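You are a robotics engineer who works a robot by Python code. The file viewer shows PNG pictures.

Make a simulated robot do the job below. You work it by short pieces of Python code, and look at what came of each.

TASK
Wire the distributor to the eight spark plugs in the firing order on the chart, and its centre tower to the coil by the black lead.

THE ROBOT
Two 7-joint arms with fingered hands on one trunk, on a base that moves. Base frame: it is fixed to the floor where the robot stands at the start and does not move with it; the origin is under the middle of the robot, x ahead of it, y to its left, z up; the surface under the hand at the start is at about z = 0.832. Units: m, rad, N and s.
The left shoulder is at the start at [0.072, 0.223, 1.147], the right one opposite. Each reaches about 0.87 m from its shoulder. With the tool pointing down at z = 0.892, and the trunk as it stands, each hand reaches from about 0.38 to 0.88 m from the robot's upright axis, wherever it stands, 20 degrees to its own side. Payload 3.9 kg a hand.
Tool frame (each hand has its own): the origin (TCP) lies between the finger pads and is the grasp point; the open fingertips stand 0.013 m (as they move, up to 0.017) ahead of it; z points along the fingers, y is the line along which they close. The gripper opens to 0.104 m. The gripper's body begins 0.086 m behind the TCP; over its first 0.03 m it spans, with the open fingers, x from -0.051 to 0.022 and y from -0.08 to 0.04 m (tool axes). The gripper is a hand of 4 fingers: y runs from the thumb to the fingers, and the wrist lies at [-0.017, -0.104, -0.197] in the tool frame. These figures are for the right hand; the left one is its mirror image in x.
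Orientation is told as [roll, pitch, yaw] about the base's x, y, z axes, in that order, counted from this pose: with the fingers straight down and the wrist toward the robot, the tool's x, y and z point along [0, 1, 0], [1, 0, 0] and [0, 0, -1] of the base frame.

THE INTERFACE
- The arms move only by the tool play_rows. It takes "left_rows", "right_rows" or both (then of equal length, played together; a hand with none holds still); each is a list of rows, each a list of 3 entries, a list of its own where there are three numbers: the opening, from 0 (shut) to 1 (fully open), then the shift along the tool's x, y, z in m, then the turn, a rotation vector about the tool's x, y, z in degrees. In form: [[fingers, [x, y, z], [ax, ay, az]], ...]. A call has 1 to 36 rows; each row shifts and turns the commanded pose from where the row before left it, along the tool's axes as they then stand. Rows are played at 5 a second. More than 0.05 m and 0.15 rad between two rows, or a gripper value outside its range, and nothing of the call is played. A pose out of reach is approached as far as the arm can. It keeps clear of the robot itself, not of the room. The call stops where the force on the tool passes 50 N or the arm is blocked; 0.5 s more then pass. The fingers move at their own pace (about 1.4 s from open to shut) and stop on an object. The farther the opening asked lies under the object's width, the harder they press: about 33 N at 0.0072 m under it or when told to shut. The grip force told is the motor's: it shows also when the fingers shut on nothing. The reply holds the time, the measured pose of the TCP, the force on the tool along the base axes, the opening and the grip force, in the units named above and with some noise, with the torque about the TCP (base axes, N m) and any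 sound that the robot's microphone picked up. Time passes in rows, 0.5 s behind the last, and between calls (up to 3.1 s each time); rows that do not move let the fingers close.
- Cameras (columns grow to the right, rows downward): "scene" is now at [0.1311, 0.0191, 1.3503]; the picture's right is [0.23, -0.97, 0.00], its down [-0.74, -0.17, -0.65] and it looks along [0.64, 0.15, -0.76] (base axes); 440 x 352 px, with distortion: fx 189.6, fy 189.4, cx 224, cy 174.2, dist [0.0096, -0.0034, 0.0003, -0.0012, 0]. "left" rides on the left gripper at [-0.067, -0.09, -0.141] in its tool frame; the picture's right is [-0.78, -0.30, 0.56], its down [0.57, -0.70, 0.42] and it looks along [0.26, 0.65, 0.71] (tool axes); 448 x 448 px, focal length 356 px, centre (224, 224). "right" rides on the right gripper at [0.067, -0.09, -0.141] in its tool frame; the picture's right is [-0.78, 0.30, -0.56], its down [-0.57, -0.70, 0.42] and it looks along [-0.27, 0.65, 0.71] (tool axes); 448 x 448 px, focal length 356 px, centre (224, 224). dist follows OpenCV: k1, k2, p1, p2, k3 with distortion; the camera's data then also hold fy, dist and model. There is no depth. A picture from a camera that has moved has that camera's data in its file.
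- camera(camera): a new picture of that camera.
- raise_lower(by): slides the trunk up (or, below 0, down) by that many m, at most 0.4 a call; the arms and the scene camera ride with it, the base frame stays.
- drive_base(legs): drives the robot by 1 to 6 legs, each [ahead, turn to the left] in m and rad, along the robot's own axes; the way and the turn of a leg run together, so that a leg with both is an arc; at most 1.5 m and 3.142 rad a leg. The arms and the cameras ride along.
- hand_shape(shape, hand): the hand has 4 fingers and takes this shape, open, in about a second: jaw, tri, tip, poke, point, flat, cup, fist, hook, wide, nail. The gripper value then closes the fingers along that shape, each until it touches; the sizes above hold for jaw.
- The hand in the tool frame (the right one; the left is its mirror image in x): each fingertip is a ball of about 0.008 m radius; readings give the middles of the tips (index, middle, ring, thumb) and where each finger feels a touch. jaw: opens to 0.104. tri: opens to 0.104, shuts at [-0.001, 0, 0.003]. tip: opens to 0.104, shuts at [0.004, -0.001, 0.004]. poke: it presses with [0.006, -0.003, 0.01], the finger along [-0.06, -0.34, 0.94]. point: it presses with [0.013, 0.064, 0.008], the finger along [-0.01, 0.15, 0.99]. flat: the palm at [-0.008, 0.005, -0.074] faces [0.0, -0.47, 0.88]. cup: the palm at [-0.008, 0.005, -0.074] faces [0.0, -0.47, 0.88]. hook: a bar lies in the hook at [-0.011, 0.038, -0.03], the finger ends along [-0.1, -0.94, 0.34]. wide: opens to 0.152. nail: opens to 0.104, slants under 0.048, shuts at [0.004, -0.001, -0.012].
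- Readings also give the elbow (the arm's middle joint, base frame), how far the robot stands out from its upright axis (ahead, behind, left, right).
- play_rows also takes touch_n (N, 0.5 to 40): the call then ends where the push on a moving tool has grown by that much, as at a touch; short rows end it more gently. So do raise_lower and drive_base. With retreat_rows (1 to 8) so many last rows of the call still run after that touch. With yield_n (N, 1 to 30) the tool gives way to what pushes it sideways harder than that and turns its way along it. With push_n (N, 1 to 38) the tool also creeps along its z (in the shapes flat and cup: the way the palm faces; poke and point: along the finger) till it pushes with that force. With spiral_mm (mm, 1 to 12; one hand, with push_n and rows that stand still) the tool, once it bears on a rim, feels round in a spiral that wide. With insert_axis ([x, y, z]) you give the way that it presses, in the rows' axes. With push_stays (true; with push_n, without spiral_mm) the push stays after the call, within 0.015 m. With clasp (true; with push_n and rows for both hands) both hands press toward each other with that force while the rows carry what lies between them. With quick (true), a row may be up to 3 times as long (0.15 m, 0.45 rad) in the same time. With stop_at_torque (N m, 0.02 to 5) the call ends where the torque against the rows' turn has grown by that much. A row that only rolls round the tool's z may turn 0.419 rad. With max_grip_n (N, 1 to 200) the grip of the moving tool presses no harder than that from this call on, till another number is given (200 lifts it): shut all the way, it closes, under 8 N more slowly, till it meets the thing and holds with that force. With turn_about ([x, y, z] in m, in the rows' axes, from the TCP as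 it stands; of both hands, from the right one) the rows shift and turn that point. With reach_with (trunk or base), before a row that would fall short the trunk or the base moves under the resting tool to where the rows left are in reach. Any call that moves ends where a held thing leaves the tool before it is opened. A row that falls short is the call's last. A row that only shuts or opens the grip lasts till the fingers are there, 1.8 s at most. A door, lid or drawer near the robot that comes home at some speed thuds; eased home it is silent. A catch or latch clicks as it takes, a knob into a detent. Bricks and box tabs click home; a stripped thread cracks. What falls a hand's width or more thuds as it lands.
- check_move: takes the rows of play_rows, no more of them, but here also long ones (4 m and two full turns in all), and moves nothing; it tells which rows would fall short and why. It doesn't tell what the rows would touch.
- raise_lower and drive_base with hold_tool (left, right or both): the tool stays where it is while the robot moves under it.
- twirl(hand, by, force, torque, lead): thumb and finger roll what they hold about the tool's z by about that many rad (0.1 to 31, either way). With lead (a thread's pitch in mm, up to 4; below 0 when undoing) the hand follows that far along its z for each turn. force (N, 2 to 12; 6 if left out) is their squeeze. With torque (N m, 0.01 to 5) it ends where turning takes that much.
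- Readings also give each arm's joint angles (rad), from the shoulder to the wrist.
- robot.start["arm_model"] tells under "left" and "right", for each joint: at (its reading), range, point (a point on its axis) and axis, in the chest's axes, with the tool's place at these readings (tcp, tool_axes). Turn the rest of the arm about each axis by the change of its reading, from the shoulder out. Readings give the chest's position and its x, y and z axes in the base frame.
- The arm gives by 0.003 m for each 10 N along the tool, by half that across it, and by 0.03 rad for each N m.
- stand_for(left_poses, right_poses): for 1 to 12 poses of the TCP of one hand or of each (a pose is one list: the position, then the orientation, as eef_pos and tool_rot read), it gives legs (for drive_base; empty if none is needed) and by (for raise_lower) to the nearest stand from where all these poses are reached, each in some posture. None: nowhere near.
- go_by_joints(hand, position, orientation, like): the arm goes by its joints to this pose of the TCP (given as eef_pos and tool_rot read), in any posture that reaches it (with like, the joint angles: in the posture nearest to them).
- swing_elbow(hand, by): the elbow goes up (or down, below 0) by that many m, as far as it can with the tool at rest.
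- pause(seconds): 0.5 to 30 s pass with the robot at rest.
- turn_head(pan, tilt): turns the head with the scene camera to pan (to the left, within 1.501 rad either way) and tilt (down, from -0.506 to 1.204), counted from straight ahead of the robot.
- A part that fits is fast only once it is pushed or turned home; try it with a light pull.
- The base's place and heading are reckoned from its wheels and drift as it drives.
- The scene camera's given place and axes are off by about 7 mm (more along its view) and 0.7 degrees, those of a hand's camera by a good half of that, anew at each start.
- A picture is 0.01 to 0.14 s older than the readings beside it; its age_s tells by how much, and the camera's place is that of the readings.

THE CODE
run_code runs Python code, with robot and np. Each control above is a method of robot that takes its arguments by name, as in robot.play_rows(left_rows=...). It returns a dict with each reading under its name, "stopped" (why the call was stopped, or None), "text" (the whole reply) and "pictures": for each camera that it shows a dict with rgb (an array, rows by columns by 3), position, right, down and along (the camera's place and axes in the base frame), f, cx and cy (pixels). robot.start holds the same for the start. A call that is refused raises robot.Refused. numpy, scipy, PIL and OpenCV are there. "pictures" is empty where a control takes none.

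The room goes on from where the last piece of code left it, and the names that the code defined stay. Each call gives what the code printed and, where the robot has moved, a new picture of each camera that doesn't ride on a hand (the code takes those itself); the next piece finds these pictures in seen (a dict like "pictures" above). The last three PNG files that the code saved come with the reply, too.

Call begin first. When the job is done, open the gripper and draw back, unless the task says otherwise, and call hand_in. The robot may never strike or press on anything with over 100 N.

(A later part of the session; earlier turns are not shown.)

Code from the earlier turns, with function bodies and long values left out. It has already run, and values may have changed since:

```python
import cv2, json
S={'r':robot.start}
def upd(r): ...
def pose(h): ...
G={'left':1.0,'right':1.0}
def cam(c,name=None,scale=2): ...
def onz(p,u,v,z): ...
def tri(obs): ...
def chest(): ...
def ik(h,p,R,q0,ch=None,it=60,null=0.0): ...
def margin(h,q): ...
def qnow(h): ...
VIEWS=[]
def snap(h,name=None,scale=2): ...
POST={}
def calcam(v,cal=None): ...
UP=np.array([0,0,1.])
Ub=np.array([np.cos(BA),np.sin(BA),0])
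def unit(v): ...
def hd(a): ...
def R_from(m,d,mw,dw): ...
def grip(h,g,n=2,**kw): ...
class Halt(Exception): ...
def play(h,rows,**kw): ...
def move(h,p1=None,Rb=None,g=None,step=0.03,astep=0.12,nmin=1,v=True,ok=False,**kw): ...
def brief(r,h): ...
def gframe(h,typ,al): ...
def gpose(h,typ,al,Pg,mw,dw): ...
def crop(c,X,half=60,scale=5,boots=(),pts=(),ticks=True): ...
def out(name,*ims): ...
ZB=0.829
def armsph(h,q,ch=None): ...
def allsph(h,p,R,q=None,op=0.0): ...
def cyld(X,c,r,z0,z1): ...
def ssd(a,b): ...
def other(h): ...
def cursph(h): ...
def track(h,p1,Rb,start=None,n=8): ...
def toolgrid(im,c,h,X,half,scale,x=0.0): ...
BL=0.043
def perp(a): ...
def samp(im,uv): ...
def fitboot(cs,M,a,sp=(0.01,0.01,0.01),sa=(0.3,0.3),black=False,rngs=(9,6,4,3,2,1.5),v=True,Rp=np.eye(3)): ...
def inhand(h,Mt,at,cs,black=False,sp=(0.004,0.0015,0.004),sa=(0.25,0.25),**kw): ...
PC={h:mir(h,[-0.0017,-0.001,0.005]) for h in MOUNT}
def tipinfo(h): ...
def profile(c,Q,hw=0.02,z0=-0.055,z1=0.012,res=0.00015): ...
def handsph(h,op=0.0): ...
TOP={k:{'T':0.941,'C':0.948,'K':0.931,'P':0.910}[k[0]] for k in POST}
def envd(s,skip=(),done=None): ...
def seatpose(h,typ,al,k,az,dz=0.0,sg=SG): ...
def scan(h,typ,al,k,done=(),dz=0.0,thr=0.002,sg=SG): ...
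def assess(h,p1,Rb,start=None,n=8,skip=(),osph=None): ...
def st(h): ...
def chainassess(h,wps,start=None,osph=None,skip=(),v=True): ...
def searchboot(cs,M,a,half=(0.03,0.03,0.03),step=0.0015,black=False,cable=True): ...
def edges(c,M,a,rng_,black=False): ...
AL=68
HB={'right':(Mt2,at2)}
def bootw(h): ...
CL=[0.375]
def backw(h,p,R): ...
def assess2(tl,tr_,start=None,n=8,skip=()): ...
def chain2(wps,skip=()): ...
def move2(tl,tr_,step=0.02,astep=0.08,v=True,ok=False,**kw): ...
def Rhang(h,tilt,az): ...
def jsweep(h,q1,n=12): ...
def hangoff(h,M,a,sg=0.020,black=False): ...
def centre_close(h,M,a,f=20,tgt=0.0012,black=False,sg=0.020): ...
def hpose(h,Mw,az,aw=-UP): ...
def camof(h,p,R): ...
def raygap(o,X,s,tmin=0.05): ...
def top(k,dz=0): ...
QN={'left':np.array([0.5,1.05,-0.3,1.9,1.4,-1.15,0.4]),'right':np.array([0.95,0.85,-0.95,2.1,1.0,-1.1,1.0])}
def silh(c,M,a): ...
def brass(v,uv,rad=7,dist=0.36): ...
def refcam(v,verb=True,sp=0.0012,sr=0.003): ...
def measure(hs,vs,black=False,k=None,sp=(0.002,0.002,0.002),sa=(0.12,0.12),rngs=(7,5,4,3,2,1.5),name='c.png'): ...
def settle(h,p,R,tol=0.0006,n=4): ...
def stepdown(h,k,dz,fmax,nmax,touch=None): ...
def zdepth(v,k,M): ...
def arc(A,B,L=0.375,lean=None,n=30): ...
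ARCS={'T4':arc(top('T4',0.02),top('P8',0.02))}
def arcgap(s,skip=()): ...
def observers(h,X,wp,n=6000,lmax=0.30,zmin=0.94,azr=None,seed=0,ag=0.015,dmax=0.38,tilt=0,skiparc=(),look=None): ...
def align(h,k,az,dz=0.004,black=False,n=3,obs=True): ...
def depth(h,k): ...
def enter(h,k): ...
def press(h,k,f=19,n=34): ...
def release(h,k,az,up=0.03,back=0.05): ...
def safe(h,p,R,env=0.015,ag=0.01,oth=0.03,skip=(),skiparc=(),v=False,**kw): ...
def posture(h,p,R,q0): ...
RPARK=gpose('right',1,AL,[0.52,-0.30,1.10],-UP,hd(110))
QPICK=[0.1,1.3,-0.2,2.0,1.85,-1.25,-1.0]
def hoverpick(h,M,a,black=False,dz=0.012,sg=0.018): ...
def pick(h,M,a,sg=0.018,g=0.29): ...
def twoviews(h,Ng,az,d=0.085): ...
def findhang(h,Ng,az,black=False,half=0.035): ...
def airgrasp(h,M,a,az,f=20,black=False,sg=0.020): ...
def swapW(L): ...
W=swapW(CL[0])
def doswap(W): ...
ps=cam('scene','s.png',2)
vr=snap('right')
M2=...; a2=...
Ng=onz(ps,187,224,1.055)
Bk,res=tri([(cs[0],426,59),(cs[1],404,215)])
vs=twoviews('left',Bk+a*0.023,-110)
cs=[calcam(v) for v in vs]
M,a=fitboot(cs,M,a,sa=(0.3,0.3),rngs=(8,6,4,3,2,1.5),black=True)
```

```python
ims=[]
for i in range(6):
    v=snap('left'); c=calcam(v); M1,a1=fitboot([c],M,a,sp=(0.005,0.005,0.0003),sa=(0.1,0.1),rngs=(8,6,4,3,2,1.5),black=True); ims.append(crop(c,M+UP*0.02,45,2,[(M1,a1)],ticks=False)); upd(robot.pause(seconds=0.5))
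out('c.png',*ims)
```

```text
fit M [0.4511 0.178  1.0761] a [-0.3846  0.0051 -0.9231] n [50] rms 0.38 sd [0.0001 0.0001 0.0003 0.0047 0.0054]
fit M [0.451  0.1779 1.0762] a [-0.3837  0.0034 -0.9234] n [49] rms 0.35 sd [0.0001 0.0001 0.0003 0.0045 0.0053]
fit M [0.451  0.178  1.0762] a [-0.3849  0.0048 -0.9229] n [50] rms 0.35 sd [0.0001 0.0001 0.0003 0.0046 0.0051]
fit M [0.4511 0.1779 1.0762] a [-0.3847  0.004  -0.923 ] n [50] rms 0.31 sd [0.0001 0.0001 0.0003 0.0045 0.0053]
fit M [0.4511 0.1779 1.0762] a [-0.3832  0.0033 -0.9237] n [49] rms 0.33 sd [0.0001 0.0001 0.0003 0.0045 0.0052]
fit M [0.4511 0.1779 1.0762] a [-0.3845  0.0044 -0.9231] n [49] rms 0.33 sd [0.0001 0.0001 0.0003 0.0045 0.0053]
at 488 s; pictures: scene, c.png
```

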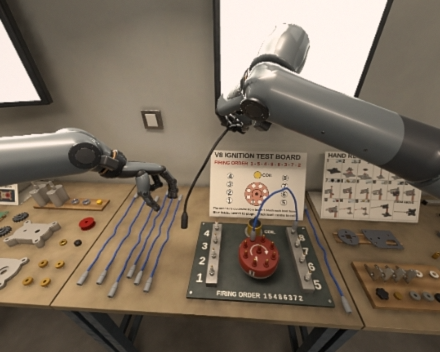

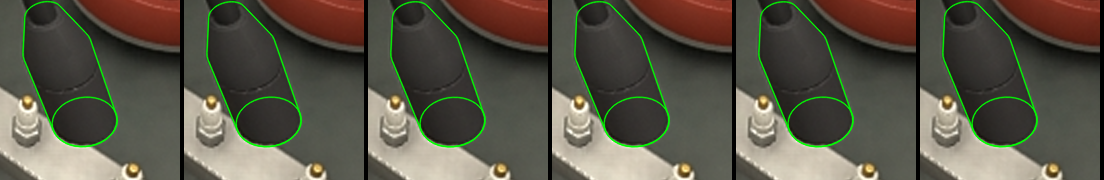

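```python
M,a=fitboot([cs[0],c],M1,a1,sa=(0.2,0.2),rngs=(5,4,3,2,1.5),black=True)
ok=airgrasp('left',M,a,-110,f=28,black=True); tipinfo('right')
```

```text
fit M [0.4514 0.1774 1.0745] a [-0.3923  0.0113 -0.9198] n [20, 49] rms 0.74 sd [0.0001 0.0002 0.0004 0.0052 0.0052]
  M [0.4492 0.1772 1.0748] offset in tool [-0.0004 -0.0013 -0.0011] toward index -0.0000 along -0.0012
  M [0.4489 0.177  1.0751] offset in tool [-0.0013  0.0007  0.0022] toward index 0.0020 along 0.0016
  M [0.4487 0.1766 1.075 ] offset in tool [-0.0023 -0.0007  0.0019] toward index 0.0028 along 0.0009
  M [0.4482 0.1773 1.0754] offset in tool [-0.0005 -0.0007 -0.0015] toward index -0.0001 along -0.0016
  M [0.4469 0.1761 1.0759] offset in tool [-0.003  -0.001   0.0009] toward index 0.0031 along -0.0002
  tips [-0.0078, 0.0111, 0.0049] [0.0112, 0.0112, 0.0039] [0.0008, -0.0158, 0.0025] touch [[-0.0054, 0.0064, 0.0033], [0.007, 0.0071, 0.0064], None, [0.0008, -0.0091, 0.003]] w 0.0052 5.7
  tips [-0.0084, 0.0098, 0.0045] [0.0112, 0.0112, 0.0039] [0.0012, -0.0129, 0.0039] touch [[-0.0053, 0.0065, 0.0025], [0.0061, 0.0082, 0.008], None, [0.0025, -0.0075, 0.0033]] w 0.0029 28.0
  inhand M [0.0074 0.0001 0.0237] a [ 0.2799 -0.0981  0.955 ] alpha 73.7 s 0.0193 off [0.0003 0.003  0.0002]
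grasp ok False
  tips [0.008, 0.0128, 0.0049] [-0.0116, 0.0046, 0.0047] [-0.0004, -0.0132, 0.0026] touch [[0.0061, 0.0087, 0.003], [-0.0057, 0.004, 0.0091], None, [0.0011, -0.0079, 0.0032]] w 0.0029 20.1
at 502 s; pictures: scene, c.png
```

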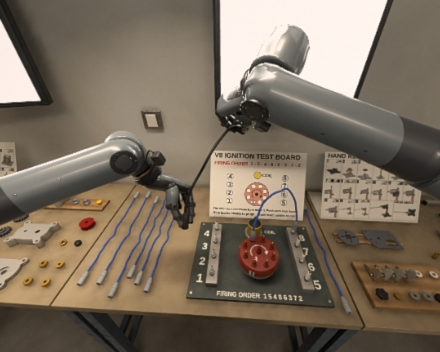

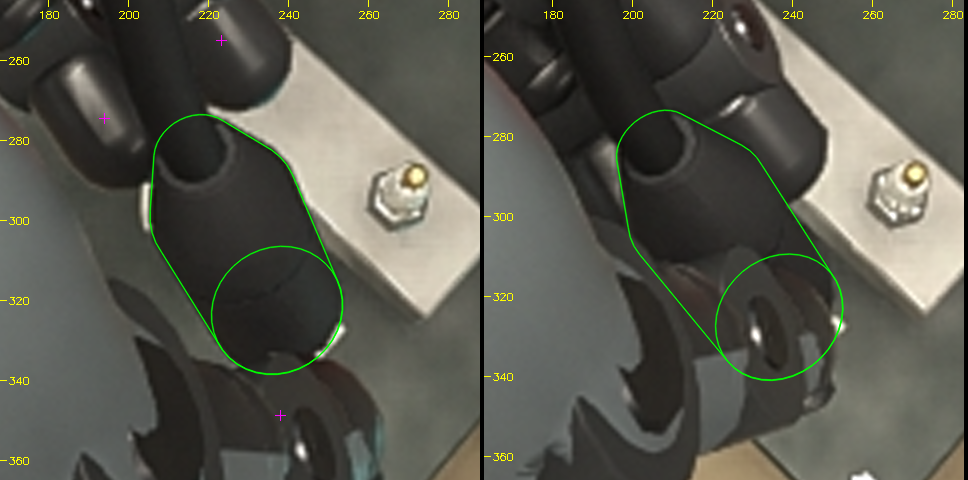

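```python
def nominal(h): m,d=gframe(h,1,73); return PC[h]+m*0.02,m
def azscan(h,k,azs=None):
    keep=HB.get(h); HB[h]=nominal(h); sg=1 if h=='right' else -1; o=[]
    for az in (azs or range(20,201,15)):
        p,R=hpose(h,top(k,-0.023),sg*az); q,e=ik(h,p,R,QN[h],it=40,null=0.1); s=allsph(h,p,R,q,0.004); s2=s.copy(); s2[:,2]+=0.03
        ev=envd(s,(k,)); o.append('%d:%s e%d a%d m%.1f'%(sg*az,'X' if e>0.002 else '',ev[0]*1000,1000*min(arcgap(s,(k,)),arcgap(s2,(k,))),margin(h,q)))
    if keep is None: HB.pop(h)
    else: HB[h]=keep
    print(h,k,' | '.join(o))
azscan('right','C'); azscan('left','K'); azscan('left','C'); azscan('right','K')
```

```text
right C 20: e10 a35 m0.0 | 35: e10 a30 m0.1 | 50: e8 a25 m0.2 | 65: e10 a20 m0.4 | 80: e11 a13 m0.4 | 95: e6 a5 m0.4 | 110: e0 a-1 m0.4 | 125: e-3 a-1 m0.5 | 140: e-9 a-11 m0.6 | 155: e-7 a-15 m0.7 | 170: e-7 a-18 m0.8 | 185: e-11 a-17 m0.7 | 200: e-8 a-31 m0.5
left K -20: e25 a-21 m0.3 | -35: e25 a-25 m0.4 | -50: e25 a-13 m0.5 | -65: e25 a0 m0.7 | -80: e25 a5 m0.8 | -95: e25 a13 m0.9 | -110: e25 a26 m0.9 | -125: e25 a43 m0.9 | -140: e25 a62 m0.8 | -155: e25 a75 m0.7 | -170:X e25 a75 m0.5 | -185:X e4 a69 m0.5 | -200:X e-13 a63 m0.3
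left C -20: e10 a14 m0.1 | -35: e6 a8 m0.1 | -50: e-1 a2 m0.2 | -65: e-2 a-1 m0.4 | -80: e-10 a-9 m0.5 | -95: e-6 a-10 m0.5 | -110: e-7 a-9 m0.5 | -125: e-12 a-8 m0.6 | -140: e-8 a-8 m0.7 | -155: e-7 a-14 m0.8 | -170: e0 a-21 m0.7 | -185: e10 a-17 m0.6 | -200: e2 a-16 m0.5
right K 20: e25 a-2 m0.3 | 35: e25 a-14 m0.4 | 50: e25 a-25 m0.5 | 65: e25 a-26 m0.7 | 80: e25 a-21 m0.9 | 95: e25 a-26 m1.0 | 110: e25 a-22 m1.0 | 125: e25 a-26 m1.0 | 140: e25 a-12 m0.9 | 155: e25 a-9 m0.8 | 170:X e25 a-8 m0.3 | 185:X e25 a2 m0.4 | 200:X e5 a14 m0.3
at 502 s; pictures: none, as the robot has not moved
```

```python
HB['right']=nominal('right')
wp=hpose('right',top('C',0.02),78)
O=observers('left',top('C',0.008),wp,9000,tilt=20,lmax=0.21,look=(-130,-50))
```

```text
0 az -180 tilt 9 [0.63  0.064 0.944] look -107 down 31 dist 0.27 [323. 155.]
  1 az -157 tilt 17 [0.621 0.099 0.944] look -90 down 25 dist 0.28 [375. 152.]
  2 az -149 tilt 14 [0.609 0.096 0.949] look -84 down 29 dist 0.27 [388. 163.]
  3 az -143 tilt 19 [0.579 0.108 0.948] look -73 down 25 dist 0.28 [365. 169.]
  4 az -142 tilt 19 [0.5   0.104 0.945] look -57 down 22 dist 0.30 [267. 184.]
at 502 s; pictures: none, as the robot has not moved
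```

```python
o=O[2]; ob=(o[1]+np.array([0,0.02,0.005]),o[2])
W=[(hpose('left',[0.50,0.19,1.05],-120),hpose('right',[0.57,0.03,1.17],120)),
   (hpose('left',[0.57,0.15,1.0],-135),hpose('right',[0.52,-0.02,1.06],85)),
   (ob,hpose('right',top('C',0.05)-Ub*0.01,78)),(ob,wp)]
def run2(W,env=0.012,oth=0.03,ag=0.0,skip=(),skiparc=(),lmax=None,**kw):
    s=None
    for w in W:
        o,s=assess2(*w,s,skip=skip); ga=min(arcgap(allsph(h,*s[h]),skiparc) for h in s)
        bad=max(o['l'][0],o['r'][0])>0.003 or min(o['l'][2][0],o['r'][2][0])<env or o['oth']<oth or ga<ag or o.get('len',0)>(lmax or CL[0]-0.005)
        if bad: raise Halt(str(o)+' arc %s'%ga)
    for w in W: move2(*w,v=False,**kw)
run2(W,step=0.015); upd(robot.pause(seconds=1)); tipinfo('right'); tipinfo('left')
vr=snap('right'); vl=snap('left'); out('d.png',cv2.resize(vl['rgb'],None,fx=1.3,fy=1.3),cv2.resize(vr['rgb'],None,fx=1.3,fy=1.3))
cs=measure(['right'],[vr,vl],k='C',black=True,sp=(0.003,0.003,0.003),sa=(0.2,0.2),rngs=(9,7,5,4,3,2,1.5))
```

```text
tips [0.008, 0.0128, 0.0049] [-0.0116, 0.0046, 0.0047] [-0.0004, -0.0132, 0.0026] touch [[0.0056, 0.0089, 0.0029], [-0.006, 0.0037, 0.0076], None, [0.0001, -0.0074, 0.0029]] w 0.0029 19.9
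  tips [-0.0084, 0.0098, 0.0045] [0.0103, 0.0104, 0.0044] [0.0005, -0.0133, 0.0031] touch [[-0.0053, 0.0072, 0.0027], [0.0069, 0.0072, 0.0091], None, [0.0014, -0.0083, 0.0034]] w 0.0025 27.7
  ref right ['T1', 'T2', 'T3', 'T7', 'T8', 'K', 'P6'] before [1.7 0.6] rms 0.30 [ 0.0012  0.0008  0.0002  0.0012 -0.0004  0.0003]
  ref left ['T3', 'T6', 'T7', 'C', 'K', 'P4', 'P3', 'P7'] before [-0.3 -1.8] rms 0.53 [-0.0013 -0.001  -0.0001  0.0006  0.0035 -0.0002]
  inhand M [-0.003  -0.005   0.0238] a [-0.2435 -0.183   0.9525] alpha 75.7 s 0.0189 off [ 0.0033 -0.0005  0.0007]
  world right [ 0.5311 -0.0218  0.9708] [-0.1756  0.0832 -0.9809] rel post [-0.0024  0.0054  0.0228]
at 511 s; pictures: scene, d.png, c.png
```

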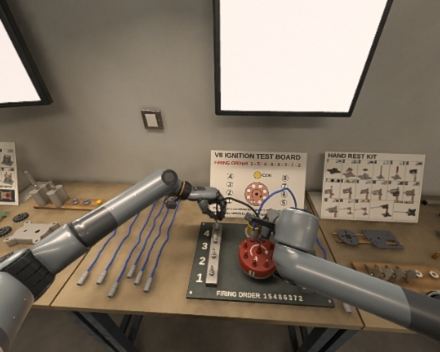

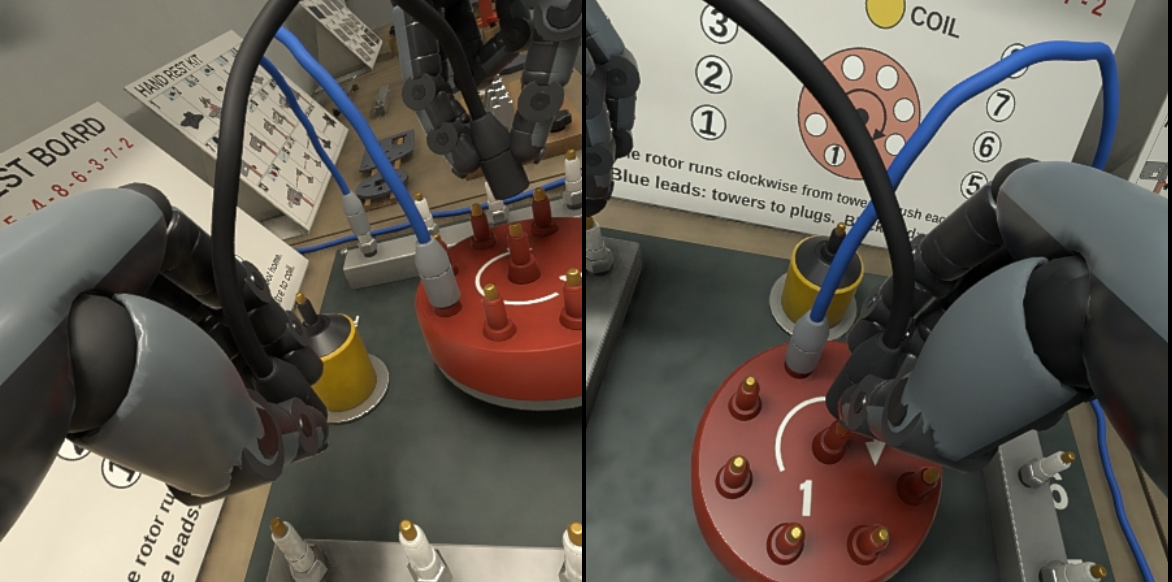

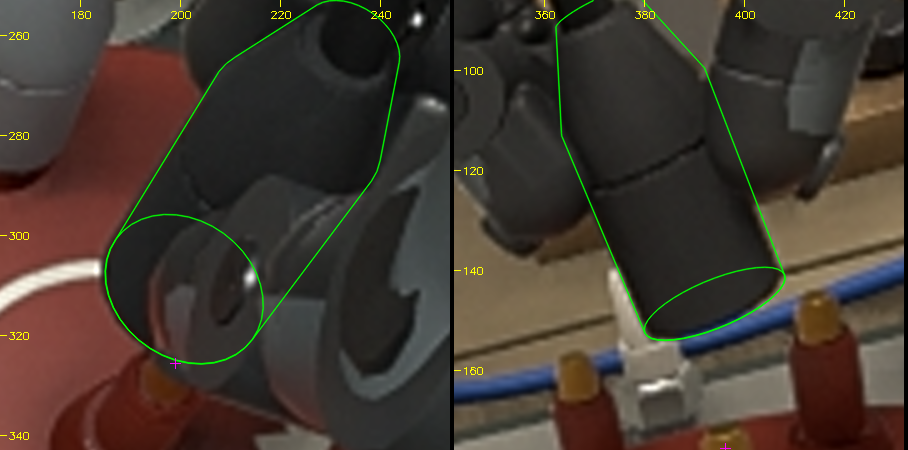

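```python
def seatcheck(h,k,az):
    p,R=hpose(h,top(k,-0.025),az); q,e=ik(h,p,R,qnow(h)); s=allsph(h,p,R,q,0.001); print('  seat clearance',envd(s,(k,)),'arc',arcgap(s,(k,)),'oth %.3f'%ssd(s,cursph(other(h)))); return envd(s,(k,))[0]
seatcheck('right','C',78)
ok=align('right','C',78,black=True); print(ok)
if ok and enter('right','C'):
    sn=press('right','C'); print(sn)
def zdepth(v,k,M,black=False):
    c=refcam(v,False); M1,a1=fitboot([c],M,-UP,sp=(0.0004,0.0004,0.005),sa=(0.03,0.03),rngs=(6,4,3,2,1.5),v=False,black=black); print('  seen depth %.1f'%((TOP[k]-M1[2])*1000)); return crop(c,M1+UP*.01,40,4,[(M1,a1)])
out('d.png',zdepth(snap('left'),'C',top('C',-0.023),True))
```

```text
seat clearance (0.013834516308584248, 'T6') arc 0.021 oth 0.123
  settle right 0 [-0.0006 -0.0002  0.0008]
  ref right ['T1', 'T2', 'T3', 'T7', 'T8', 'K', 'P6'] before [ 3.5 -1. ] rms 0.31 [ 0.0026  0.0001  0.0011  0.0012 -0.0035  0.0001]
  ref left ['T3', 'T6', 'C', 'K', 'P4', 'P3', 'P7'] before [-0.4 -1.8] rms 0.64 [-0.0008 -0.0011  0.0002  0.0004  0.0019  0.0012]
  inhand M [-0.0032 -0.0041  0.0234] a [-0.2262 -0.1943  0.9545] alpha 76.7 s 0.0185 off [0.0027 0.0005 0.0007]
  world right [ 0.5349 -0.0275  0.9517] [ 0.001   0.0214 -0.9998] rel post [ 0.0015 -0.0003  0.0037]
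  settle right 2 [0.0004 0.     0.0007]
  ref right ['T1', 'T2', 'T3', 'T7', 'T8', 'K', 'P6'] before [ 4.5 -3. ] rms 0.84 [ 0.003  -0.0005  0.001   0.0033 -0.0032 -0.0006]
  ref left ['T3', 'T6', 'C', 'K', 'P4', 'P3', 'P7'] before [-0.3 -1.8] rms 0.78 [-0.0008 -0.001   0.0002  0.0005  0.0022  0.0009]
  inhand M [-0.0033 -0.0055  0.0224] a [-0.251  -0.2052  0.946 ] alpha 75.1 s 0.0178 off [ 0.0028 -0.0009  0.0006]
  world right [ 0.5314 -0.0272  0.952 ] [-0.0206 -0.0214 -0.9996] rel post [-0.002  0.     0.004]
  settle right 3 [-0.0003  0.0013 -0.0002]
  ref right ['T1', 'T2', 'T3', 'T7', 'T8', 'K', 'P6'] before [ 1.6 -0.8] rms 0.32 [ 0.0011  0.0001 -0.0001  0.0021 -0.0012 -0.0003]
  ref left ['T3', 'T6', 'C', 'K', 'P4', 'P3', 'P7'] before [-0.3 -1.7] rms 0.75 [-0.0008 -0.001   0.0001  0.0002  0.0021  0.0009]
  inhand M [-0.0021 -0.0045  0.0241] a [-0.2439 -0.2006  0.9488] alpha 75.6 s 0.0190 off [0.0042 0.0003 0.0011]
  world right [ 0.5354 -0.0274  0.9511] [ 0.0091 -0.0011 -1.    ] rel post [ 0.002  -0.0002  0.0031]
False
  seen depth 18.2
at 521 s; pictures: scene, c.png, d.png
```

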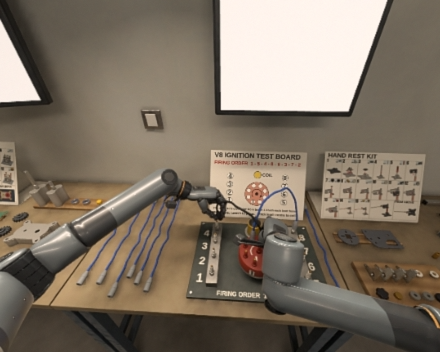

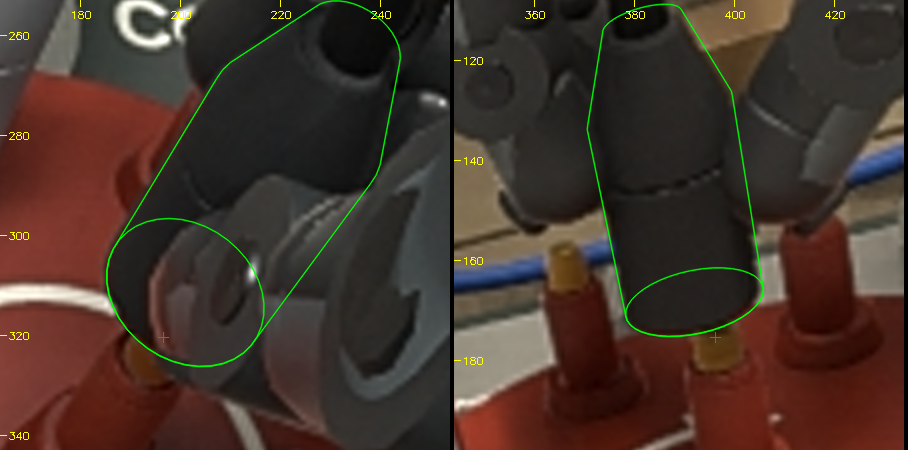

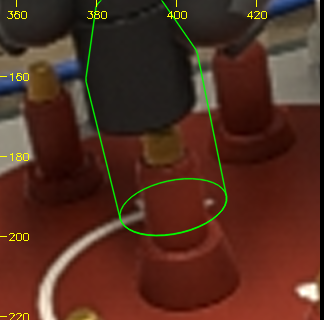

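```python
def shift(h,dw,rw=None,**kw):
    p,R=pose(h); rv=np.zeros(3) if rw is None else np.degrees(R.T@rw)
    return play(h,[[G[h],(R.T@np.array(dw)).tolist(),rv.tolist()],[G[h],[0,0,0],[0,0,0]],[G[h],[0,0,0],[0,0,0]]],**kw)
def look(h,k,black=False,obs=True,rngs=(5,4,3,2,1.5),sp=(0.002,0.002,0.002),sa=(0.08,0.08)):
    vs=[snap(h)]+([snap(other(h))] if obs else []); cs=[refcam(v,False) for v in vs]; p,R=pose(h)
    M,a=fitboot(cs,p+R@HB[h][0],R@HB[h][1],sp=sp,sa=sa,black=black,Rp=R,v=False,rngs=rngs); HB[h]=(R.T@(M-p),R.T@a)
    print('  rel post',((M-top(k))*1000).round(1),'tilt',np.degrees(a[:2]).round(1),'HB',HB[h][0])
    out('c.png',*[crop(c,M-a*0.008,42,4,[(M,a)],[POST[k]]) for c in cs]); return M,a
def align(h,k,az,dz=0.004,black=False,n=6,obs=True,first=True):
    if first: move(h,*hpose(h,top(k,dz+0.001),az),step=0.005,v=False); upd(robot.pause(seconds=1))
    for i in range(n):
        M,a=look(h,k,black,obs); e=top(k,dz)-M; tl=np.linalg.norm(a[:2])
        if np.linalg.norm(e[:2])<0.0012 and tl<0.055: return True
        if np.linalg.norm(e)>0.012: return False
        rw=np.cross(a,-UP) if tl>0.035 else np.zeros(3); e[2]*=abs(e[2])>0.002
        shift(h,0.65*e-np.cross(rw,M-pose(h)[0]),rw); upd(robot.pause(seconds=0.5))
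    return False
ok=align('right','C',78,black=True,first=False); print(ok)
if ok and enter('right','C'):
    sn=press('right','C'); print(sn); out('d.png',zdepth(snap('left'),'C',top('C',-0.023),True))
```

```text
rel post [ 2.3 -0.3  3.1] tilt [ 0.9 -0.2] HB [-0.0021 -0.0041  0.0242]
  rel post [1.5 0.4 2.9] tilt [ 1.2 -0.2] HB [-0.0046 -0.0033  0.0238]
  rel post [-0.2 -0.9  3.3] tilt [ 0.7 -0.6] HB [-0.004 -0.005  0.023]
True
  entered, depth 9.1 xy [-1.2 -0. ] [-0.1, -0.4, 0.7]
  ! ['heard: snap', "stopped in row 30 (right hand): the force on the tool changed by as much as was asked; the commanded pose now lies on the row's line, as far along as the tool got"]
  pressed, depth 22.9 [-2.1, -1.4, 2.2]
  tips [0.0078, 0.0146, 0.0051] [-0.0117, 0.0065, 0.0055] [-0.0015, -0.0124, 0.0018] touch [[0.0059, 0.0094, 0.0029], [-0.0064, 0.0037, 0.0107], None, [-0.0003, -0.0073, 0.0029]] w 0.0025 30.0
True
  seen depth 23.6
at 533 s; pictures: scene, c.png, d.png
```

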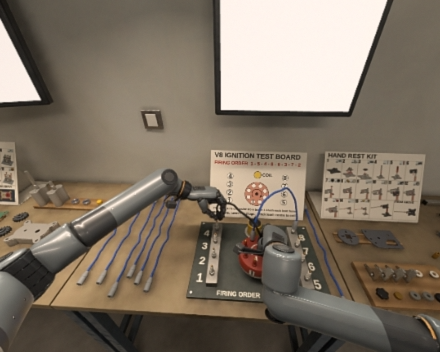

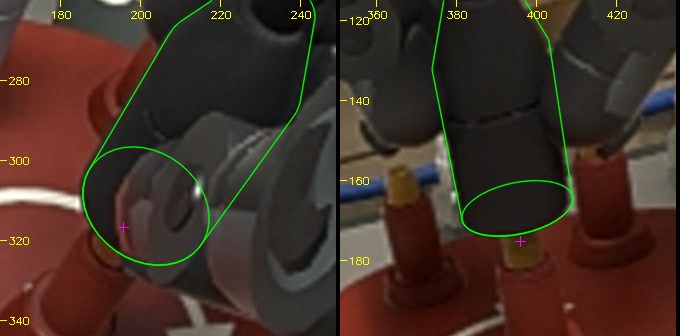

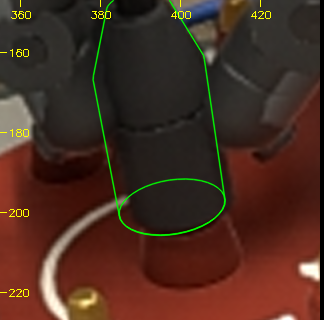

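```python
release('right','C',78)
ARCS['C']=arc(top('C',0.02),top('K',0.02),0.275)
wp=hpose('left',top('K',0.015),-135); seatcheck('left','K',-135)
O=observers('right',top('K',0.008),wp,9000,tilt=25)
```

```text
tips [0.0098, 0.0224, 0.0039] [-0.0108, 0.0216, 0.0036] [-0.0002, -0.0222, 0.0034] touch None w 0.0257 0.0
R p [0.5205, -0.0788, 0.9964] rot [0.255, -0.208, -0.265] F [0.5, 0.0, -0.2] w 0.0256 0.0 q [0.71, 1.01, -1.17, 2.32, 0.12, -1.41, 1.82] 
  seat clearance (0.024200000980165455, 'coil') arc 0.009 oth 0.115
  0 az 65 tilt 8 [0.452 0.035 0.948] look -17 down 25 dist 0.37 [226. 115.]
  1 az 65 tilt 18 [ 0.466 -0.022  0.994] look -9 down 29 dist 0.37 [153. 185.]
  2 az 67 tilt 14 [ 0.607 -0.101  0.96 ] look 11 down 41 dist 0.24 [ 48. 227.]
  3 az 85 tilt 21 [ 0.595 -0.106  0.955] look 19 down 30 dist 0.27 [ 94. 200.]
  4 az 112 tilt 24 [ 0.61  -0.097  0.942] look 34 down 25 dist 0.27 [168. 202.]
  5 az 127 tilt 25 [ 0.6   -0.221  0.941] look 56 down 18 dist 0.37 [135. 145.]
  6 az 151 tilt 25 [ 0.637 -0.205  0.941] look 71 down 18 dist 0.36 [194. 167.]
  7 az 148 tilt 22 [ 0.714 -0.104  0.979] look 79 down 36 dist 0.27 [106. 243.]
at 540 s; pictures: scene
```

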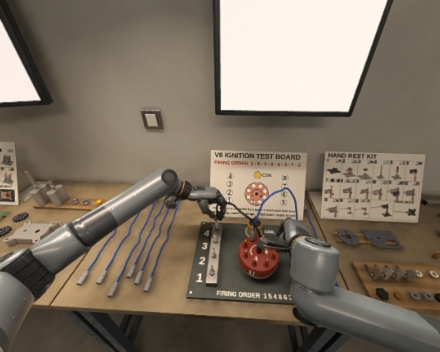

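```python
o=O[4]; ob=(o[1]-hd(34)*0.035+UP*0.012,o[2])
run2([(hpose('left',top('K',0.04)+np.array([-0.015,0.05,0]),-140),(ob[0]+np.array([-0.02,-0.01,0.03]),ob[1])),(wp,ob)],skiparc=('C',),step=0.012)
upd(robot.pause(seconds=1)); tipinfo('left')
M,a=look('left','K',black=True,rngs=(9,7,5,4,3,2,1.5),sp=(0.003,0.003,0.003),sa=(0.15,0.15)); out('d.png',cv2.resize(VIEWS[-1]['rgb'],None,fx=1.3,fy=1.3))
```

```text
tips [-0.0074, 0.0077, 0.0035] [0.0112, 0.0098, 0.0048] [0.0011, -0.0143, 0.0031] touch [[-0.005, 0.0049, 0.0039], [0.0075, 0.0068, 0.0076], None, [0.0014, -0.0085, 0.0029]] w 0.0027 27.5
  rel post [-3.8  0.7 22.3] tilt [ 1.6 -5.5] HB [ 0.0039 -0.0005  0.0173]
at 545 s; pictures: scene, c.png, d.png
```

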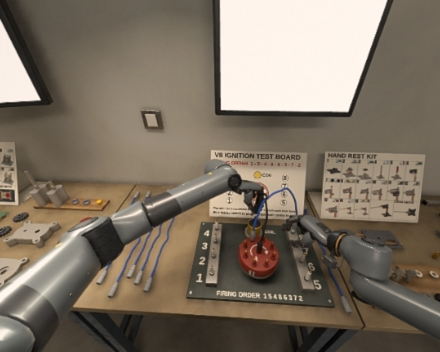

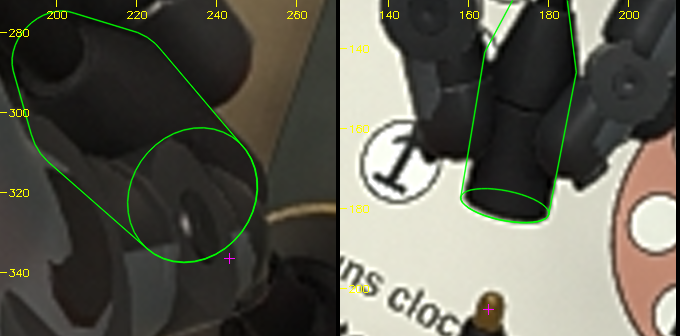

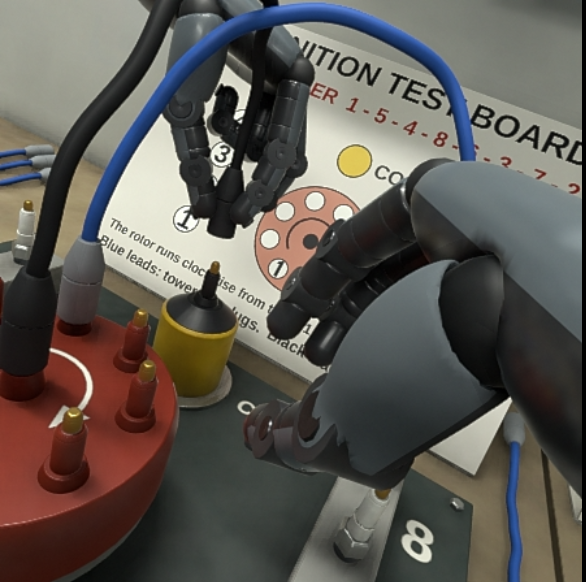

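```python
def plug(h,k,az,black=False,first=True,obs=True):
    if seatcheck(h,k,az)<0.001: raise Halt('tight')
    if not align(h,k,az,black=black,first=first,obs=obs): raise Halt('not aligned')
    if not enter(h,k): raise Halt('did not enter')
    sn=press(h,k); print('snap',sn)
    if obs: out('d.png',zdepth(snap(other(h)),k,top(k,-0.023),black))
    return sn
sn=plug('left','K',-135,black=True)
```

```text
seat clearance (0.016972517233763647, 'coil') arc 0.012 oth 0.099
  rel post [ 2.7 -0.3  4.2] tilt [ 3.  -1.6] HB [ 0.005  -0.0004  0.0168]
  rel post [-1.2  0.9  4.7] tilt [-3.2  2.5] HB [ 0.0036 -0.002   0.0178]
  rel post [-0.2  0.3  4.6] tilt [-2.2 -0.4] HB [ 0.004  -0.0021  0.0181]
  entered, depth 8.6 xy [-0.7  0.7] [2.2, 0.7, 1.2]
  ! ["stopped in row 22 (left hand): the force on the tool changed by as much as was asked; the commanded pose now lies on the row's line, as far along as the tool got"]
  pressed, depth 17.6 [-2.0, 3.3, 3.6]
  tips [-0.0069, 0.0077, 0.0042] [0.0102, 0.0096, 0.0047] [0.0011, -0.0134, 0.0037] touch [[-0.0046, 0.0048, 0.0025], [0.0071, 0.0063, 0.0069], None, [0.0015, -0.0084, 0.0035]] w 0.0033 29.9
snap False
  seen depth 23.1
at 558 s; pictures: scene, c.png, d.png
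```

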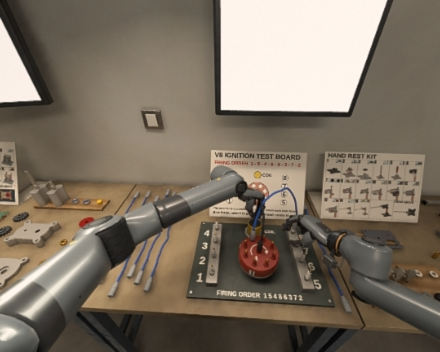

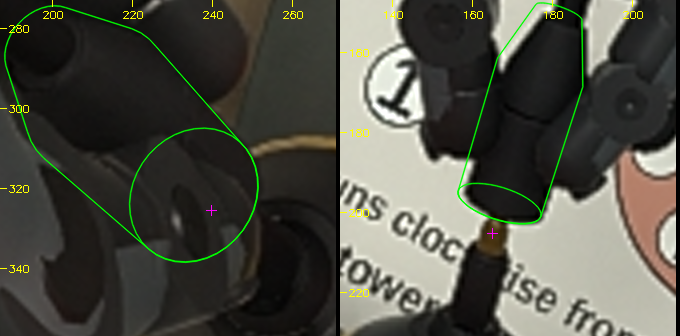

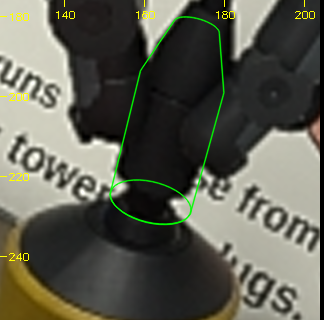

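```python
def relax(h,n=3):
    for i in range(n):
        r=upd(robot.pause(seconds=0.6)); F=np.array(r[h+'_force'])
        if np.linalg.norm(F[:2])<1.3: break
        shift(h,np.clip(np.r_[F[:2],0]*0.0005,-0.002,0.002))
    print('  relaxed',F)
relax('left'); sn=press('left','K',f=22); print(sn); out('d.png',zdepth(snap('right'),'K',top('K',-0.023),True))
```

```text
relaxed [ 0.6 -0.4  4.3]
  ! ['heard: snap', "stopped in row 22 (left hand): the force on the tool changed by as much as was asked; the commanded pose now lies on the row's line, as far along as the tool got"]
  pressed, depth 23.9 [-5.9, 4.4, 5.9]
  tips [-0.0066, 0.0073, 0.0039] [0.011, 0.0099, 0.004] [0.0016, -0.0139, 0.0032] touch [[-0.0033, 0.0053, 0.0021], [0.0084, 0.0072, 0.0071], None, [0.0021, -0.0074, 0.0025]] w 0.0035 29.7
True
  seen depth 20.8
at 567 s; pictures: scene, d.png
```

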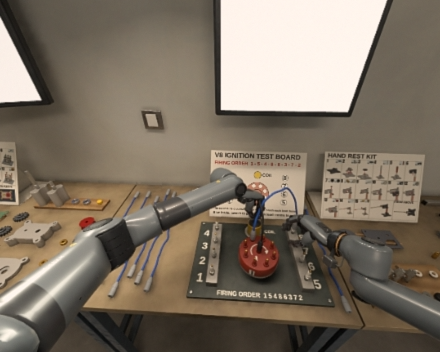

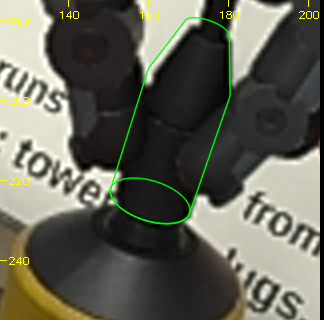

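```python
def finish(h,k,az,black=False,up=0.03,back=0.05,f=15,obs=True):
    relax(h); press(h,k,f=f,n=18); relax(h,2); release(h,k,az,up,back); upd(robot.pause(seconds=0.6))
    if obs:
        v=snap(other(h)); out('d.png',zdepth(v,k,top(k,-0.023),black),v['rgb'])
finish('left','K',-135,black=True)
```

```text
relaxed [ 0.8 -0.1  6.2]
  ! ["stopped in row 12 (left hand): the force on the tool changed by as much as was asked; the commanded pose now lies on the row's line, as far along as the tool got"]
  pressed, depth 24.0 [0.3, 0.9, 5.3]
  tips [-0.0069, 0.0085, 0.0038] [0.0115, 0.0111, 0.0044] [0.0019, -0.0132, 0.0032] touch [[-0.0043, 0.0052, 0.0016], [0.0079, 0.0071, 0.0062], None, [0.0021, -0.0083, 0.0035]] w 0.0035 29.8
  relaxed [0.6 0.4 5.4]
  tips [-0.0091, 0.0225, 0.0041] [0.0112, 0.0214, 0.0044] [0.0005, -0.0231, 0.003] touch None w 0.0281 0.1
L p [0.7063, 0.0281, 0.9757] rot [-0.239, -0.038, -0.782] F [-0.5, -0.5, 0.1] w 0.0281 0.0 q [1.08, 0.53, -0.84, 1.14, 1.41, -1.0, -0.11] 
  seen depth 21.5
at 582 s; pictures: scene, d.png
```

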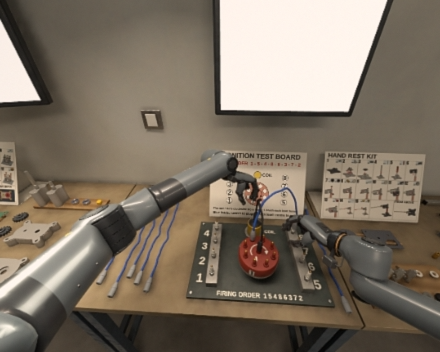

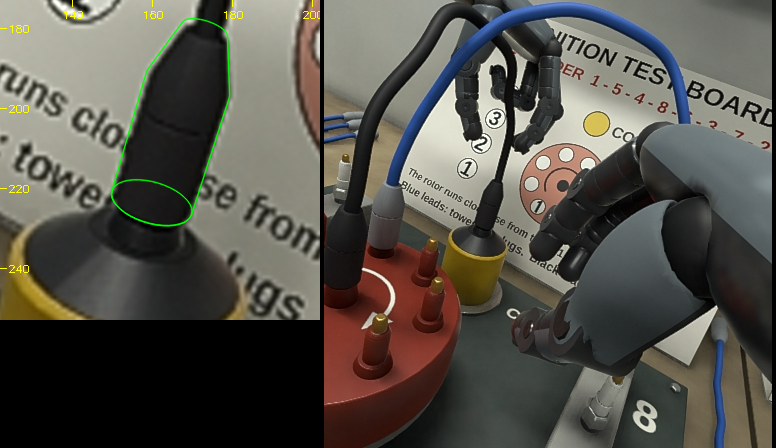

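```python
p,R=pose('left'); safe('left',p+np.array([-0.03,0.09,0.03]),R,ag=0.0); safe('left',*gpose('left',1,AL,[0.55,0.30,1.10],-UP,hd(-110)))
p,R=pose('right'); safe('right',p+np.array([-0.06,-0.06,0.04]),R,ag=0.0); safe('right',*RPARK)
PAIR={'T1':'P1','T2':'P5','T3':'P4','T4':'P8','T5':'P6','T6':'P3','T7':'P7','T8':'P2'}
import itertools,functools
CAND={}
for k in list(PAIR)+list(PAIR.values()):
    CAND[k]=[]
    for h in ('left','right'):
        HB[h]=nominal(h); sg=1 if h=='right' else -1
        for az in range(-10,211,10):
            p,R=hpose(h,top(k,-0.023),sg*az); q,e=ik(h,p,R,QN[h],it=40,null=0.1)
            if e<0.002 and margin(h,q)>0.08:
                s=allsph(h,p,R,q,0.003); s2=s.copy(); s2[:,2]+=0.03; CAND[k].append((h,sg*az,np.vstack([s,s2]),margin(h,q)))
        HB.pop(h)
AR={k:arc(top(k,0.02),top(PAIR[k],0.02)) for k in PAIR}; AR['C']=ARCS['C']
def stub(k): return np.array([np.r_[top(k,z),r_] for z,r_ in ((-0.015,.009),(-0.005,.009),(0.005,.009),(0.015,.006),(0.025,.004),(0.035,.004))])
GAP={}
for k in CAND:
    for i,(h,az,s,mg) in enumerate(CAND[k]):
        for t in AR:
            GAP[k,i,t]=min(ssd(s,np.vstack([stub(t),stub(PAIR.get(t,'K'))])),ssd(s,AR[t])+0.008)
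def best(k,done,hand=None):
    o=[(min([GAP[k,i,t] for t in done]+[0.02])+0.004*min(c[3],0.5),c[0],c[1],round(c[3],2)) for i,c in enumerate(CAND[k]) if hand in (None,c[0])]
    return max(o) if o else (-1,)
@functools.lru_cache(None)
def leadbest(t,done):
    return max((min(best(t,done,h)[0],best(PAIR[t],done,other(h))[0]),best(t,done,h),best(PAIR[t],done,other(h))) for h in ('left','right'))
R_=[]
for perm in itertools.permutations(['T1','T2','T3','T5','T6','T7','T8']):
    done={'T4','C'};sc=[]
    for t in perm: sc.append(leadbest(t,frozenset(done))[0]); done.add(t)
    R_.append((tuple(np.round(sorted(sc),3)),perm))
R_.sort(reverse=True)
for sc,perm in R_[:4]: print(sc,perm)
done={'T4','C'}
for t in R_[0][1]: print(t,PAIR[t],[(round(b[0],3),)+b[1:] for b in leadbest(t,frozenset(done))[1:]]); done.add(t)
```

```text
(-0.001, 0.002, 0.006, 0.01, 0.013, 0.013, 0.015) ('T5', 'T3', 'T6', 'T7', 'T8', 'T1', 'T2')
(-0.001, 0.002, 0.006, 0.01, 0.013, 0.013, 0.015) ('T3', 'T5', 'T6', 'T7', 'T8', 'T1', 'T2')
(-0.001, 0.002, 0.006, 0.008, 0.013, 0.013, 0.021) ('T3', 'T6', 'T5', 'T7', 'T8', 'T1', 'T2')
(-0.001, 0.002, 0.006, 0.008, 0.01, 0.013, 0.015) ('T5', 'T3', 'T6', 'T7', 'T8', 'T2', 'T1')
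T5 P6 [(0.01, 'right', 90, 0.55), (0.022, 'left', -90, 0.56)]
T3 P4 [(0.013, 'left', -50, 0.26), (0.022, 'right', 100, 0.69)]
T6 P3 [(0.015, 'right', 60, 0.47), (0.021, 'left', -50, 0.5)]
T7 P7 [(0.007, 'right', 40, 0.16), (0.002, 'left', -90, 0.53)]
T8 P2 [(0.006, 'left', -30, 0.11), (0.021, 'right', 60, 0.35)]
T1 P1 [(0.013, 'left', -50, 0.15), (0.021, 'right', 60, 0.23)]
T2 P5 [(-0.001, 'left', -50, 0.2), (0.021, 'right', 40, 0.29)]
at 589 s; pictures: scene
```

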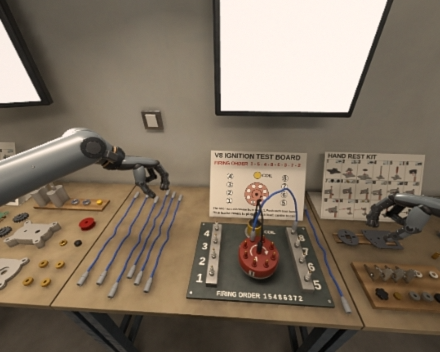

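```python
GB={};GA={}
def stub(k): return np.array([np.r_[top(k,z),r_] for z,r_ in ((-0.015,.009),(-0.005,.009),(0.005,.009),(0.015,.006),(0.024,.0035))])
for k in CAND:
    for i,(h,az,s,mg) in enumerate(CAND[k]):
        for t in AR:
            GB[k,i,t]=ssd(s,np.vstack([stub(t),stub(PAIR.get(t,'K'))])); GA[k,i,t]=ssd(s,AR[t])
def table(k,done):
    for h in ('left','right'):
        o=[(min(GB[k,i,t] for t in done),min(GA[k,i,t] for t in done),c[1],c[3]) for i,c in enumerate(CAND[k]) if c[0]==h]
        o.sort(key=lambda x:-min(x[0],x[1]+0.012)); print('  ',k,h[0],' '.join('%d:b%d a%d m%.1f |'%(x[2],x[0]*1000,x[1]*1000,x[3]) for x in o[:4]))
for order in (['T5','T3','T6','T7','T2','T8','T1'],):
    done={'T4','C'}
    for t in order: table(t,done); done.add(t)
print('T6 first'); table('T6',{'T4','C'}); table('T5',{'T4','C','T6'}); print('T2 before T3'); table('T2',{'T4','C','T5','T3'}); table('T2',{'T4','C','T5','T3','T6'})
```

```text
T5 l -130:b3 a-12 m0.8 | -190:b0 a-15 m0.5 | -140:b-1 a-15 m0.9 | -200:b3 a-16 m0.4 |
   T5 r 100:b11 a-1 m0.6 | 90:b8 a1 m0.6 | 110:b12 a-5 m0.6 | 80:b5 a3 m0.5 |
   T3 l -40:b12 a16 m0.1 | -50:b11 a18 m0.3 | -60:b8 a15 m0.4 | -70:b5 a11 m0.5 |
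   T3 r 110:b0 a-13 m0.5 | 100:b-1 a-12 m0.5 | 210:b-5 a-17 m0.4 | 130:b-6 a-18 m0.6 |
   T6 l -90:b1 a-13 m0.7 | -80:b-4 a-13 m0.6 | -210:b-5 a-17 m0.3 | -200:b-6 a-18 m0.4 |
   T6 r 60:b13 a9 m0.5 | 70:b10 a1 m0.4 | 50:b9 a13 m0.4 | 80:b7 a-2 m0.4 |
   T7 l -60:b-4 a-6 m0.3 | -30:b-5 a-3 m0.1 | -50:b-5 a-8 m0.2 | -140:b-1 a-19 m0.7 |
   T7 r 40:b6 a12 m0.2 | 50:b3 a8 m0.3 | 60:b0 a5 m0.3 | 70:b-2 a1 m0.3 |
   T2 l -20:b7 a13 m0.1 | -30:b4 a10 m0.1 | -40:b0 a5 m0.1 | -140:b-1 a-12 m0.5 |
   T2 r 70:b-2 a-7 m0.4 | 80:b-6 a-7 m0.4 | 210:b0 a-19 m0.5 | 50:b-8 a-6 m0.2 |
   T8 l -30:b5 a0 m0.1 | -40:b3 a-2 m0.1 | -50:b2 a-3 m0.1 | -60:b1 a-5 m0.2 |
   T8 r 110:b-1 a-15 m0.3 | 100:b-1 a-16 m0.3 | 50:b-6 a-10 m0.2 | 90:b-7 a-10 m0.2 |
   T1 l -90:b1 a-10 m0.4 | -100:b-3 a-12 m0.3 | -80:b-4 a-11 m0.4 | -40:b-4 a-13 m0.1 |
   T1 r 60:b0 a-11 m0.3 | 70:b-2 a-15 m0.3 | 50:b-4 a-7 m0.2 | 80:b-4 a-17 m0.3 |
T6 first
   T6 l -80:b0 a-9 m0.6 | -90:b7 a-13 m0.7 | -70:b-4 a-7 m0.5 | -210:b23 a-17 m0.3 |
   T6 r 110:b29 a24 m0.5 | 100:b26 a29 m0.5 | 120:b25 a19 m0.5 | 90:b23 a27 m0.4 |
   T5 l -190:b-2 a-15 m0.5 | -200:b-5 a-16 m0.4 | -150:b-5 a-12 m0.9 | -50:b-1 a-18 m0.3 |
   T5 r 90:b8 a-2 m0.6 | 80:b4 a0 m0.5 | 100:b3 a-6 m0.6 | 110:b-1 a-9 m0.6 |
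T2 before T3
   T2 l -20:b7 a13 m0.1 | -30:b4 a10 m0.1 | -40:b0 a5 m0.1 | -140:b-1 a-12 m0.5 |
   T2 r 70:b-2 a-7 m0.4 | 150:b0 a-16 m0.6 | 80:b-6 a-7 m0.4 | 210:b0 a-19 m0.5 |
   T2 l -20:b7 a13 m0.1 | -30:b4 a10 m0.1 | -40:b0 a5 m0.1 | -140:b-1 a-12 m0.5 |
   T2 r 70:b-2 a-7 m0.4 | 80:b-6 a-7 m0.4 | 210:b0 a-19 m0.5 | 50:b-8 a-6 m0.2 |
at 589 s; pictures: none, as the robot has not moved
```

```python
def nom(h,al,sg=0.021): m,d=gframe(h,1,al); return PC[h]+m*sg,m
def hpose(h,Mw,az,aw=-UP):
    Mt,at=HB[h]; d=np.cross([0,1.,0],at); d*=np.sign(d@(np.array([1. if h=='right' else -1.,0,1.])))
    R=R_from(at,d,aw,hd(az)); return np.array(Mw)-R@Mt,R
def cands(k,done,als=(0,20,40,55,70),hands=('left','right'),n=2,own=None,dzt=0.0):
    dn=set(done)|{PAIR.get(t,'K') for t in done}; ar=np.vstack([AR[t] for t in done]); c,Cx=chest(); ch=(c+UP*dzt,Cx); keep=dict(HB)
    for h in hands:
        sg=1 if h=='right' else -1; txt=[]
        for al in als:
            HB[h]=nom(h,al); o=[]
            for az in range(-30,211,10):
                p,R=hpose(h,top(k,-0.023),sg*az); s=allsph(h,p,R,None,0.003); b=envd(s,(k,),dn)[0]
                if b<-0.003: continue
                q,e=ik(h,p,R,QN[h],ch,it=40,null=0.1)
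                if e>0.002: continue
                s=np.vstack([s,armsph(h,q,ch)]); b=envd(s,(k,),dn)[0]; s2=s.copy(); s2[:,2]+=0.03; ga=min(ssd(s,ar),ssd(s2,ar)); go=ssd(s,AR[own][3:-3]) if own else 0
                o.append((min(b,ga+0.012,go+0.03,0.02)+0.01*min(margin(h,q),0.3),sg*az,b,ga,go,margin(h,q)))
            o.sort(reverse=True); txt+=['[%d] %d:b%d a%d o%d m%.1f'%(al,x[1],x[2]*1000,x[3]*1000,x[4]*1000,x[5]) for x in o[:n]]
        print(' ',k,h[0],' | '.join(txt))
    HB.clear(); HB.update(keep)
done={'T4','C'}
for t in ['T5','T3','T6','T7','T2','T8','T1']:
    cands(t,done,n=1,own=t); cands(PAIR[t],done,als=(40,70),n=1,own=t); done.add(t)
```

```text
T5 l [20] -100:b-2 a4 o60 m0.8 | [40] -110:b0 a1 o46 m0.8 | [55] -110:b1 a-2 o31 m0.7 | [70] -50:b-1 a-12 o17 m0.3
  T5 r [20] 80:b4 a16 o3 m0.6 | [40] 80:b9 a14 o2 m0.6 | [55] 90:b11 a16 o2 m0.5 | [70] 100:b12 a1 o2 m0.6
  P6 l [40] -30:b18 a76 o41 m0.1 | [70] -60:b25 a62 o4 m0.4
  P6 r [40] 90:b22 a77 o47 m0.6 | [70] 200:b21 a20 o5 m0.3
  T3 l [20] -90:b5 a11 o53 m0.6 | [40] -20:b9 a15 o42 m0.4 | [55] -30:b11 a16 o26 m0.4 | [70] -40:b12 a17 o8 m0.2
  T3 r [40] -10:b2 a6 o46 m0.1 | [55] 170:b0 a-29 o24 m0.6 | [70] 110:b-1 a-17 o12 m0.5
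  P4 l [40] -70:b21 a130 o47 m0.7 | [70] -30:b31 a39 o0 m0.4
  P4 r [40] 50:b17 a33 o37 m0.4 | [70] 80:b25 a41 o1 m0.6
  T6 l [40] -160:b-2 a-42 o0 m0.5 | [55] -150:b-1 a-33 o-2 m0.8 | [70] -90:b-2 a-16 o-11 m0.7
  T6 r [20] 30:b3 a14 o53 m0.4 | [40] 40:b10 a16 o44 m0.5 | [55] 50:b11 a18 o31 m0.5 | [70] 60:b11 a9 o20 m0.5
  P3 l [40] -60:b19 a26 o45 m0.5 | [70] -40:b22 a10 o18 m0.4
  P3 r [40] 40:b16 a27 o35 m0.4 | [70] 60:b20 a19 o-4 m0.5
  T7 l [20] -20:b-1 a8 o60 m0.2 | [40] -10:b5 a11 o47 m0.1 | [55] -10:b3 a6 o32 m0.1 | [70] -20:b-2 a-1 o17 m0.1
  T7 r [0] 50:b4 a17 o61 m0.3 | [20] 60:b6 a11 o57 m0.5 | [40] -10:b10 a15 o45 m0.2 | [55] 0:b11 a17 o29 m0.2 | [70] 20:b9 a18 o11 m0.0
  P7 l [70] -80:b9 a-7 o-19 m0.5
  P7 r [40] 90:b14 a18 o48 m0.8 | [70] 100:b8 a8 o17 m0.7
  T2 l [0] -40:b6 a15 o55 m0.0 | [20] -40:b6 a12 o54 m0.3 | [40] -30:b4 a12 o44 m0.5 | [55] 10:b11 a18 o0 m0.0 | [70] -10:b9 a16 o0 m0.1
  T2 r [20] 20:b1 a15 o48 m0.2 | [40] 20:b6 a12 o35 m0.4 | [55] 20:b3 a8 o21 m0.2 | [70] 30:b-2 a-1 o0 m0.0
  P5 l [40] -60:b21 a26 o35 m0.4 | [70] -40:b22 a26 o0 m0.2
  P5 r [40] 80:b20 a25 o45 m0.4 | [70] 40:b27 a33 o20 m0.3
  T8 l [20] -40:b-1 a9 o51 m0.3 | [40] -40:b0 a7 o37 m0.4 | [55] -40:b3 a3 o22 m0.4 | [70] -40:b3 a-1 o1 m0.1
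  T8 r [0] 30:b4 a10 o57 m0.1 | [20] 10:b5 a12 o56 m0.1 | [40] 10:b4 a10 o45 m0.4 | [55] 0:b4 a11 o23 m0.2 | [70] 110:b-1 a-17 o15 m0.3
  P2 l [40] -60:b19 a26 o46 m0.4 | [70] -40:b22 a26 o15 m0.3
  P2 r [40] 40:b16 a33 o37 m0.4 | [70] 60:b21 a22 o-1 m0.4
  T1 l [0] -20:b4 a9 o61 m0.1 | [20] -20:b2 a7 o57 m0.2 | [40] -10:b2 a6 o41 m0.2 | [55] -10:b0 a4 o25 m0.2 | [70] -90:b-2 a-10 o2 m0.3
  T1 r [20] 0:b0 a4 o60 m0.1 | [40] -10:b0 a4 o14 m0.1 | [55] 70:b0 a-3 o32 m0.3 | [70] 60:b-2 a-7 o17 m0.3
  P1 l [40] 0:b33 a42 o47 m0.3 | [70] -40:b22 a26 o17 m0.3
  P1 r [40] 70:b23 a28 o41 m0.6 | [70] 60:b20 a23 o4 m0.3
at 589 s; pictures: none, as the robot has not moved
```

```python
AL=50; QPICKR=QPICK; CL[0]=0.375
c=calcam(VIEWS[5]); Mx=onz(c,334/2,790/2,ZB); Bx=onz(c,355/2,712/2,ZB); print(Mx,Bx)
M,a=hoverpick('right',Mx,hd(188))
```

```text
[ 0.4458 -0.3023  0.829 ] [ 0.485  -0.2958  0.829 ]
R p [0.4606, -0.299, 0.9929] rot [-0.001, 0.001, 1.709] F [0.4, -0.4, -0.5] w 0.0256 0.0 q [0.31, 1.31, -0.25, 1.93, 1.97, -1.46, -1.2] 
  search [-0.002  0.     0.   ] 2.69
fit M [ 0.4441 -0.3015  0.8291] a [-0.9899 -0.142  -0.0004] n [44] rms 0.47 sd [0.0001 0.0002 0.0003 0.0103 0.005 ]
at 597 s; pictures: scene, c.png
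```

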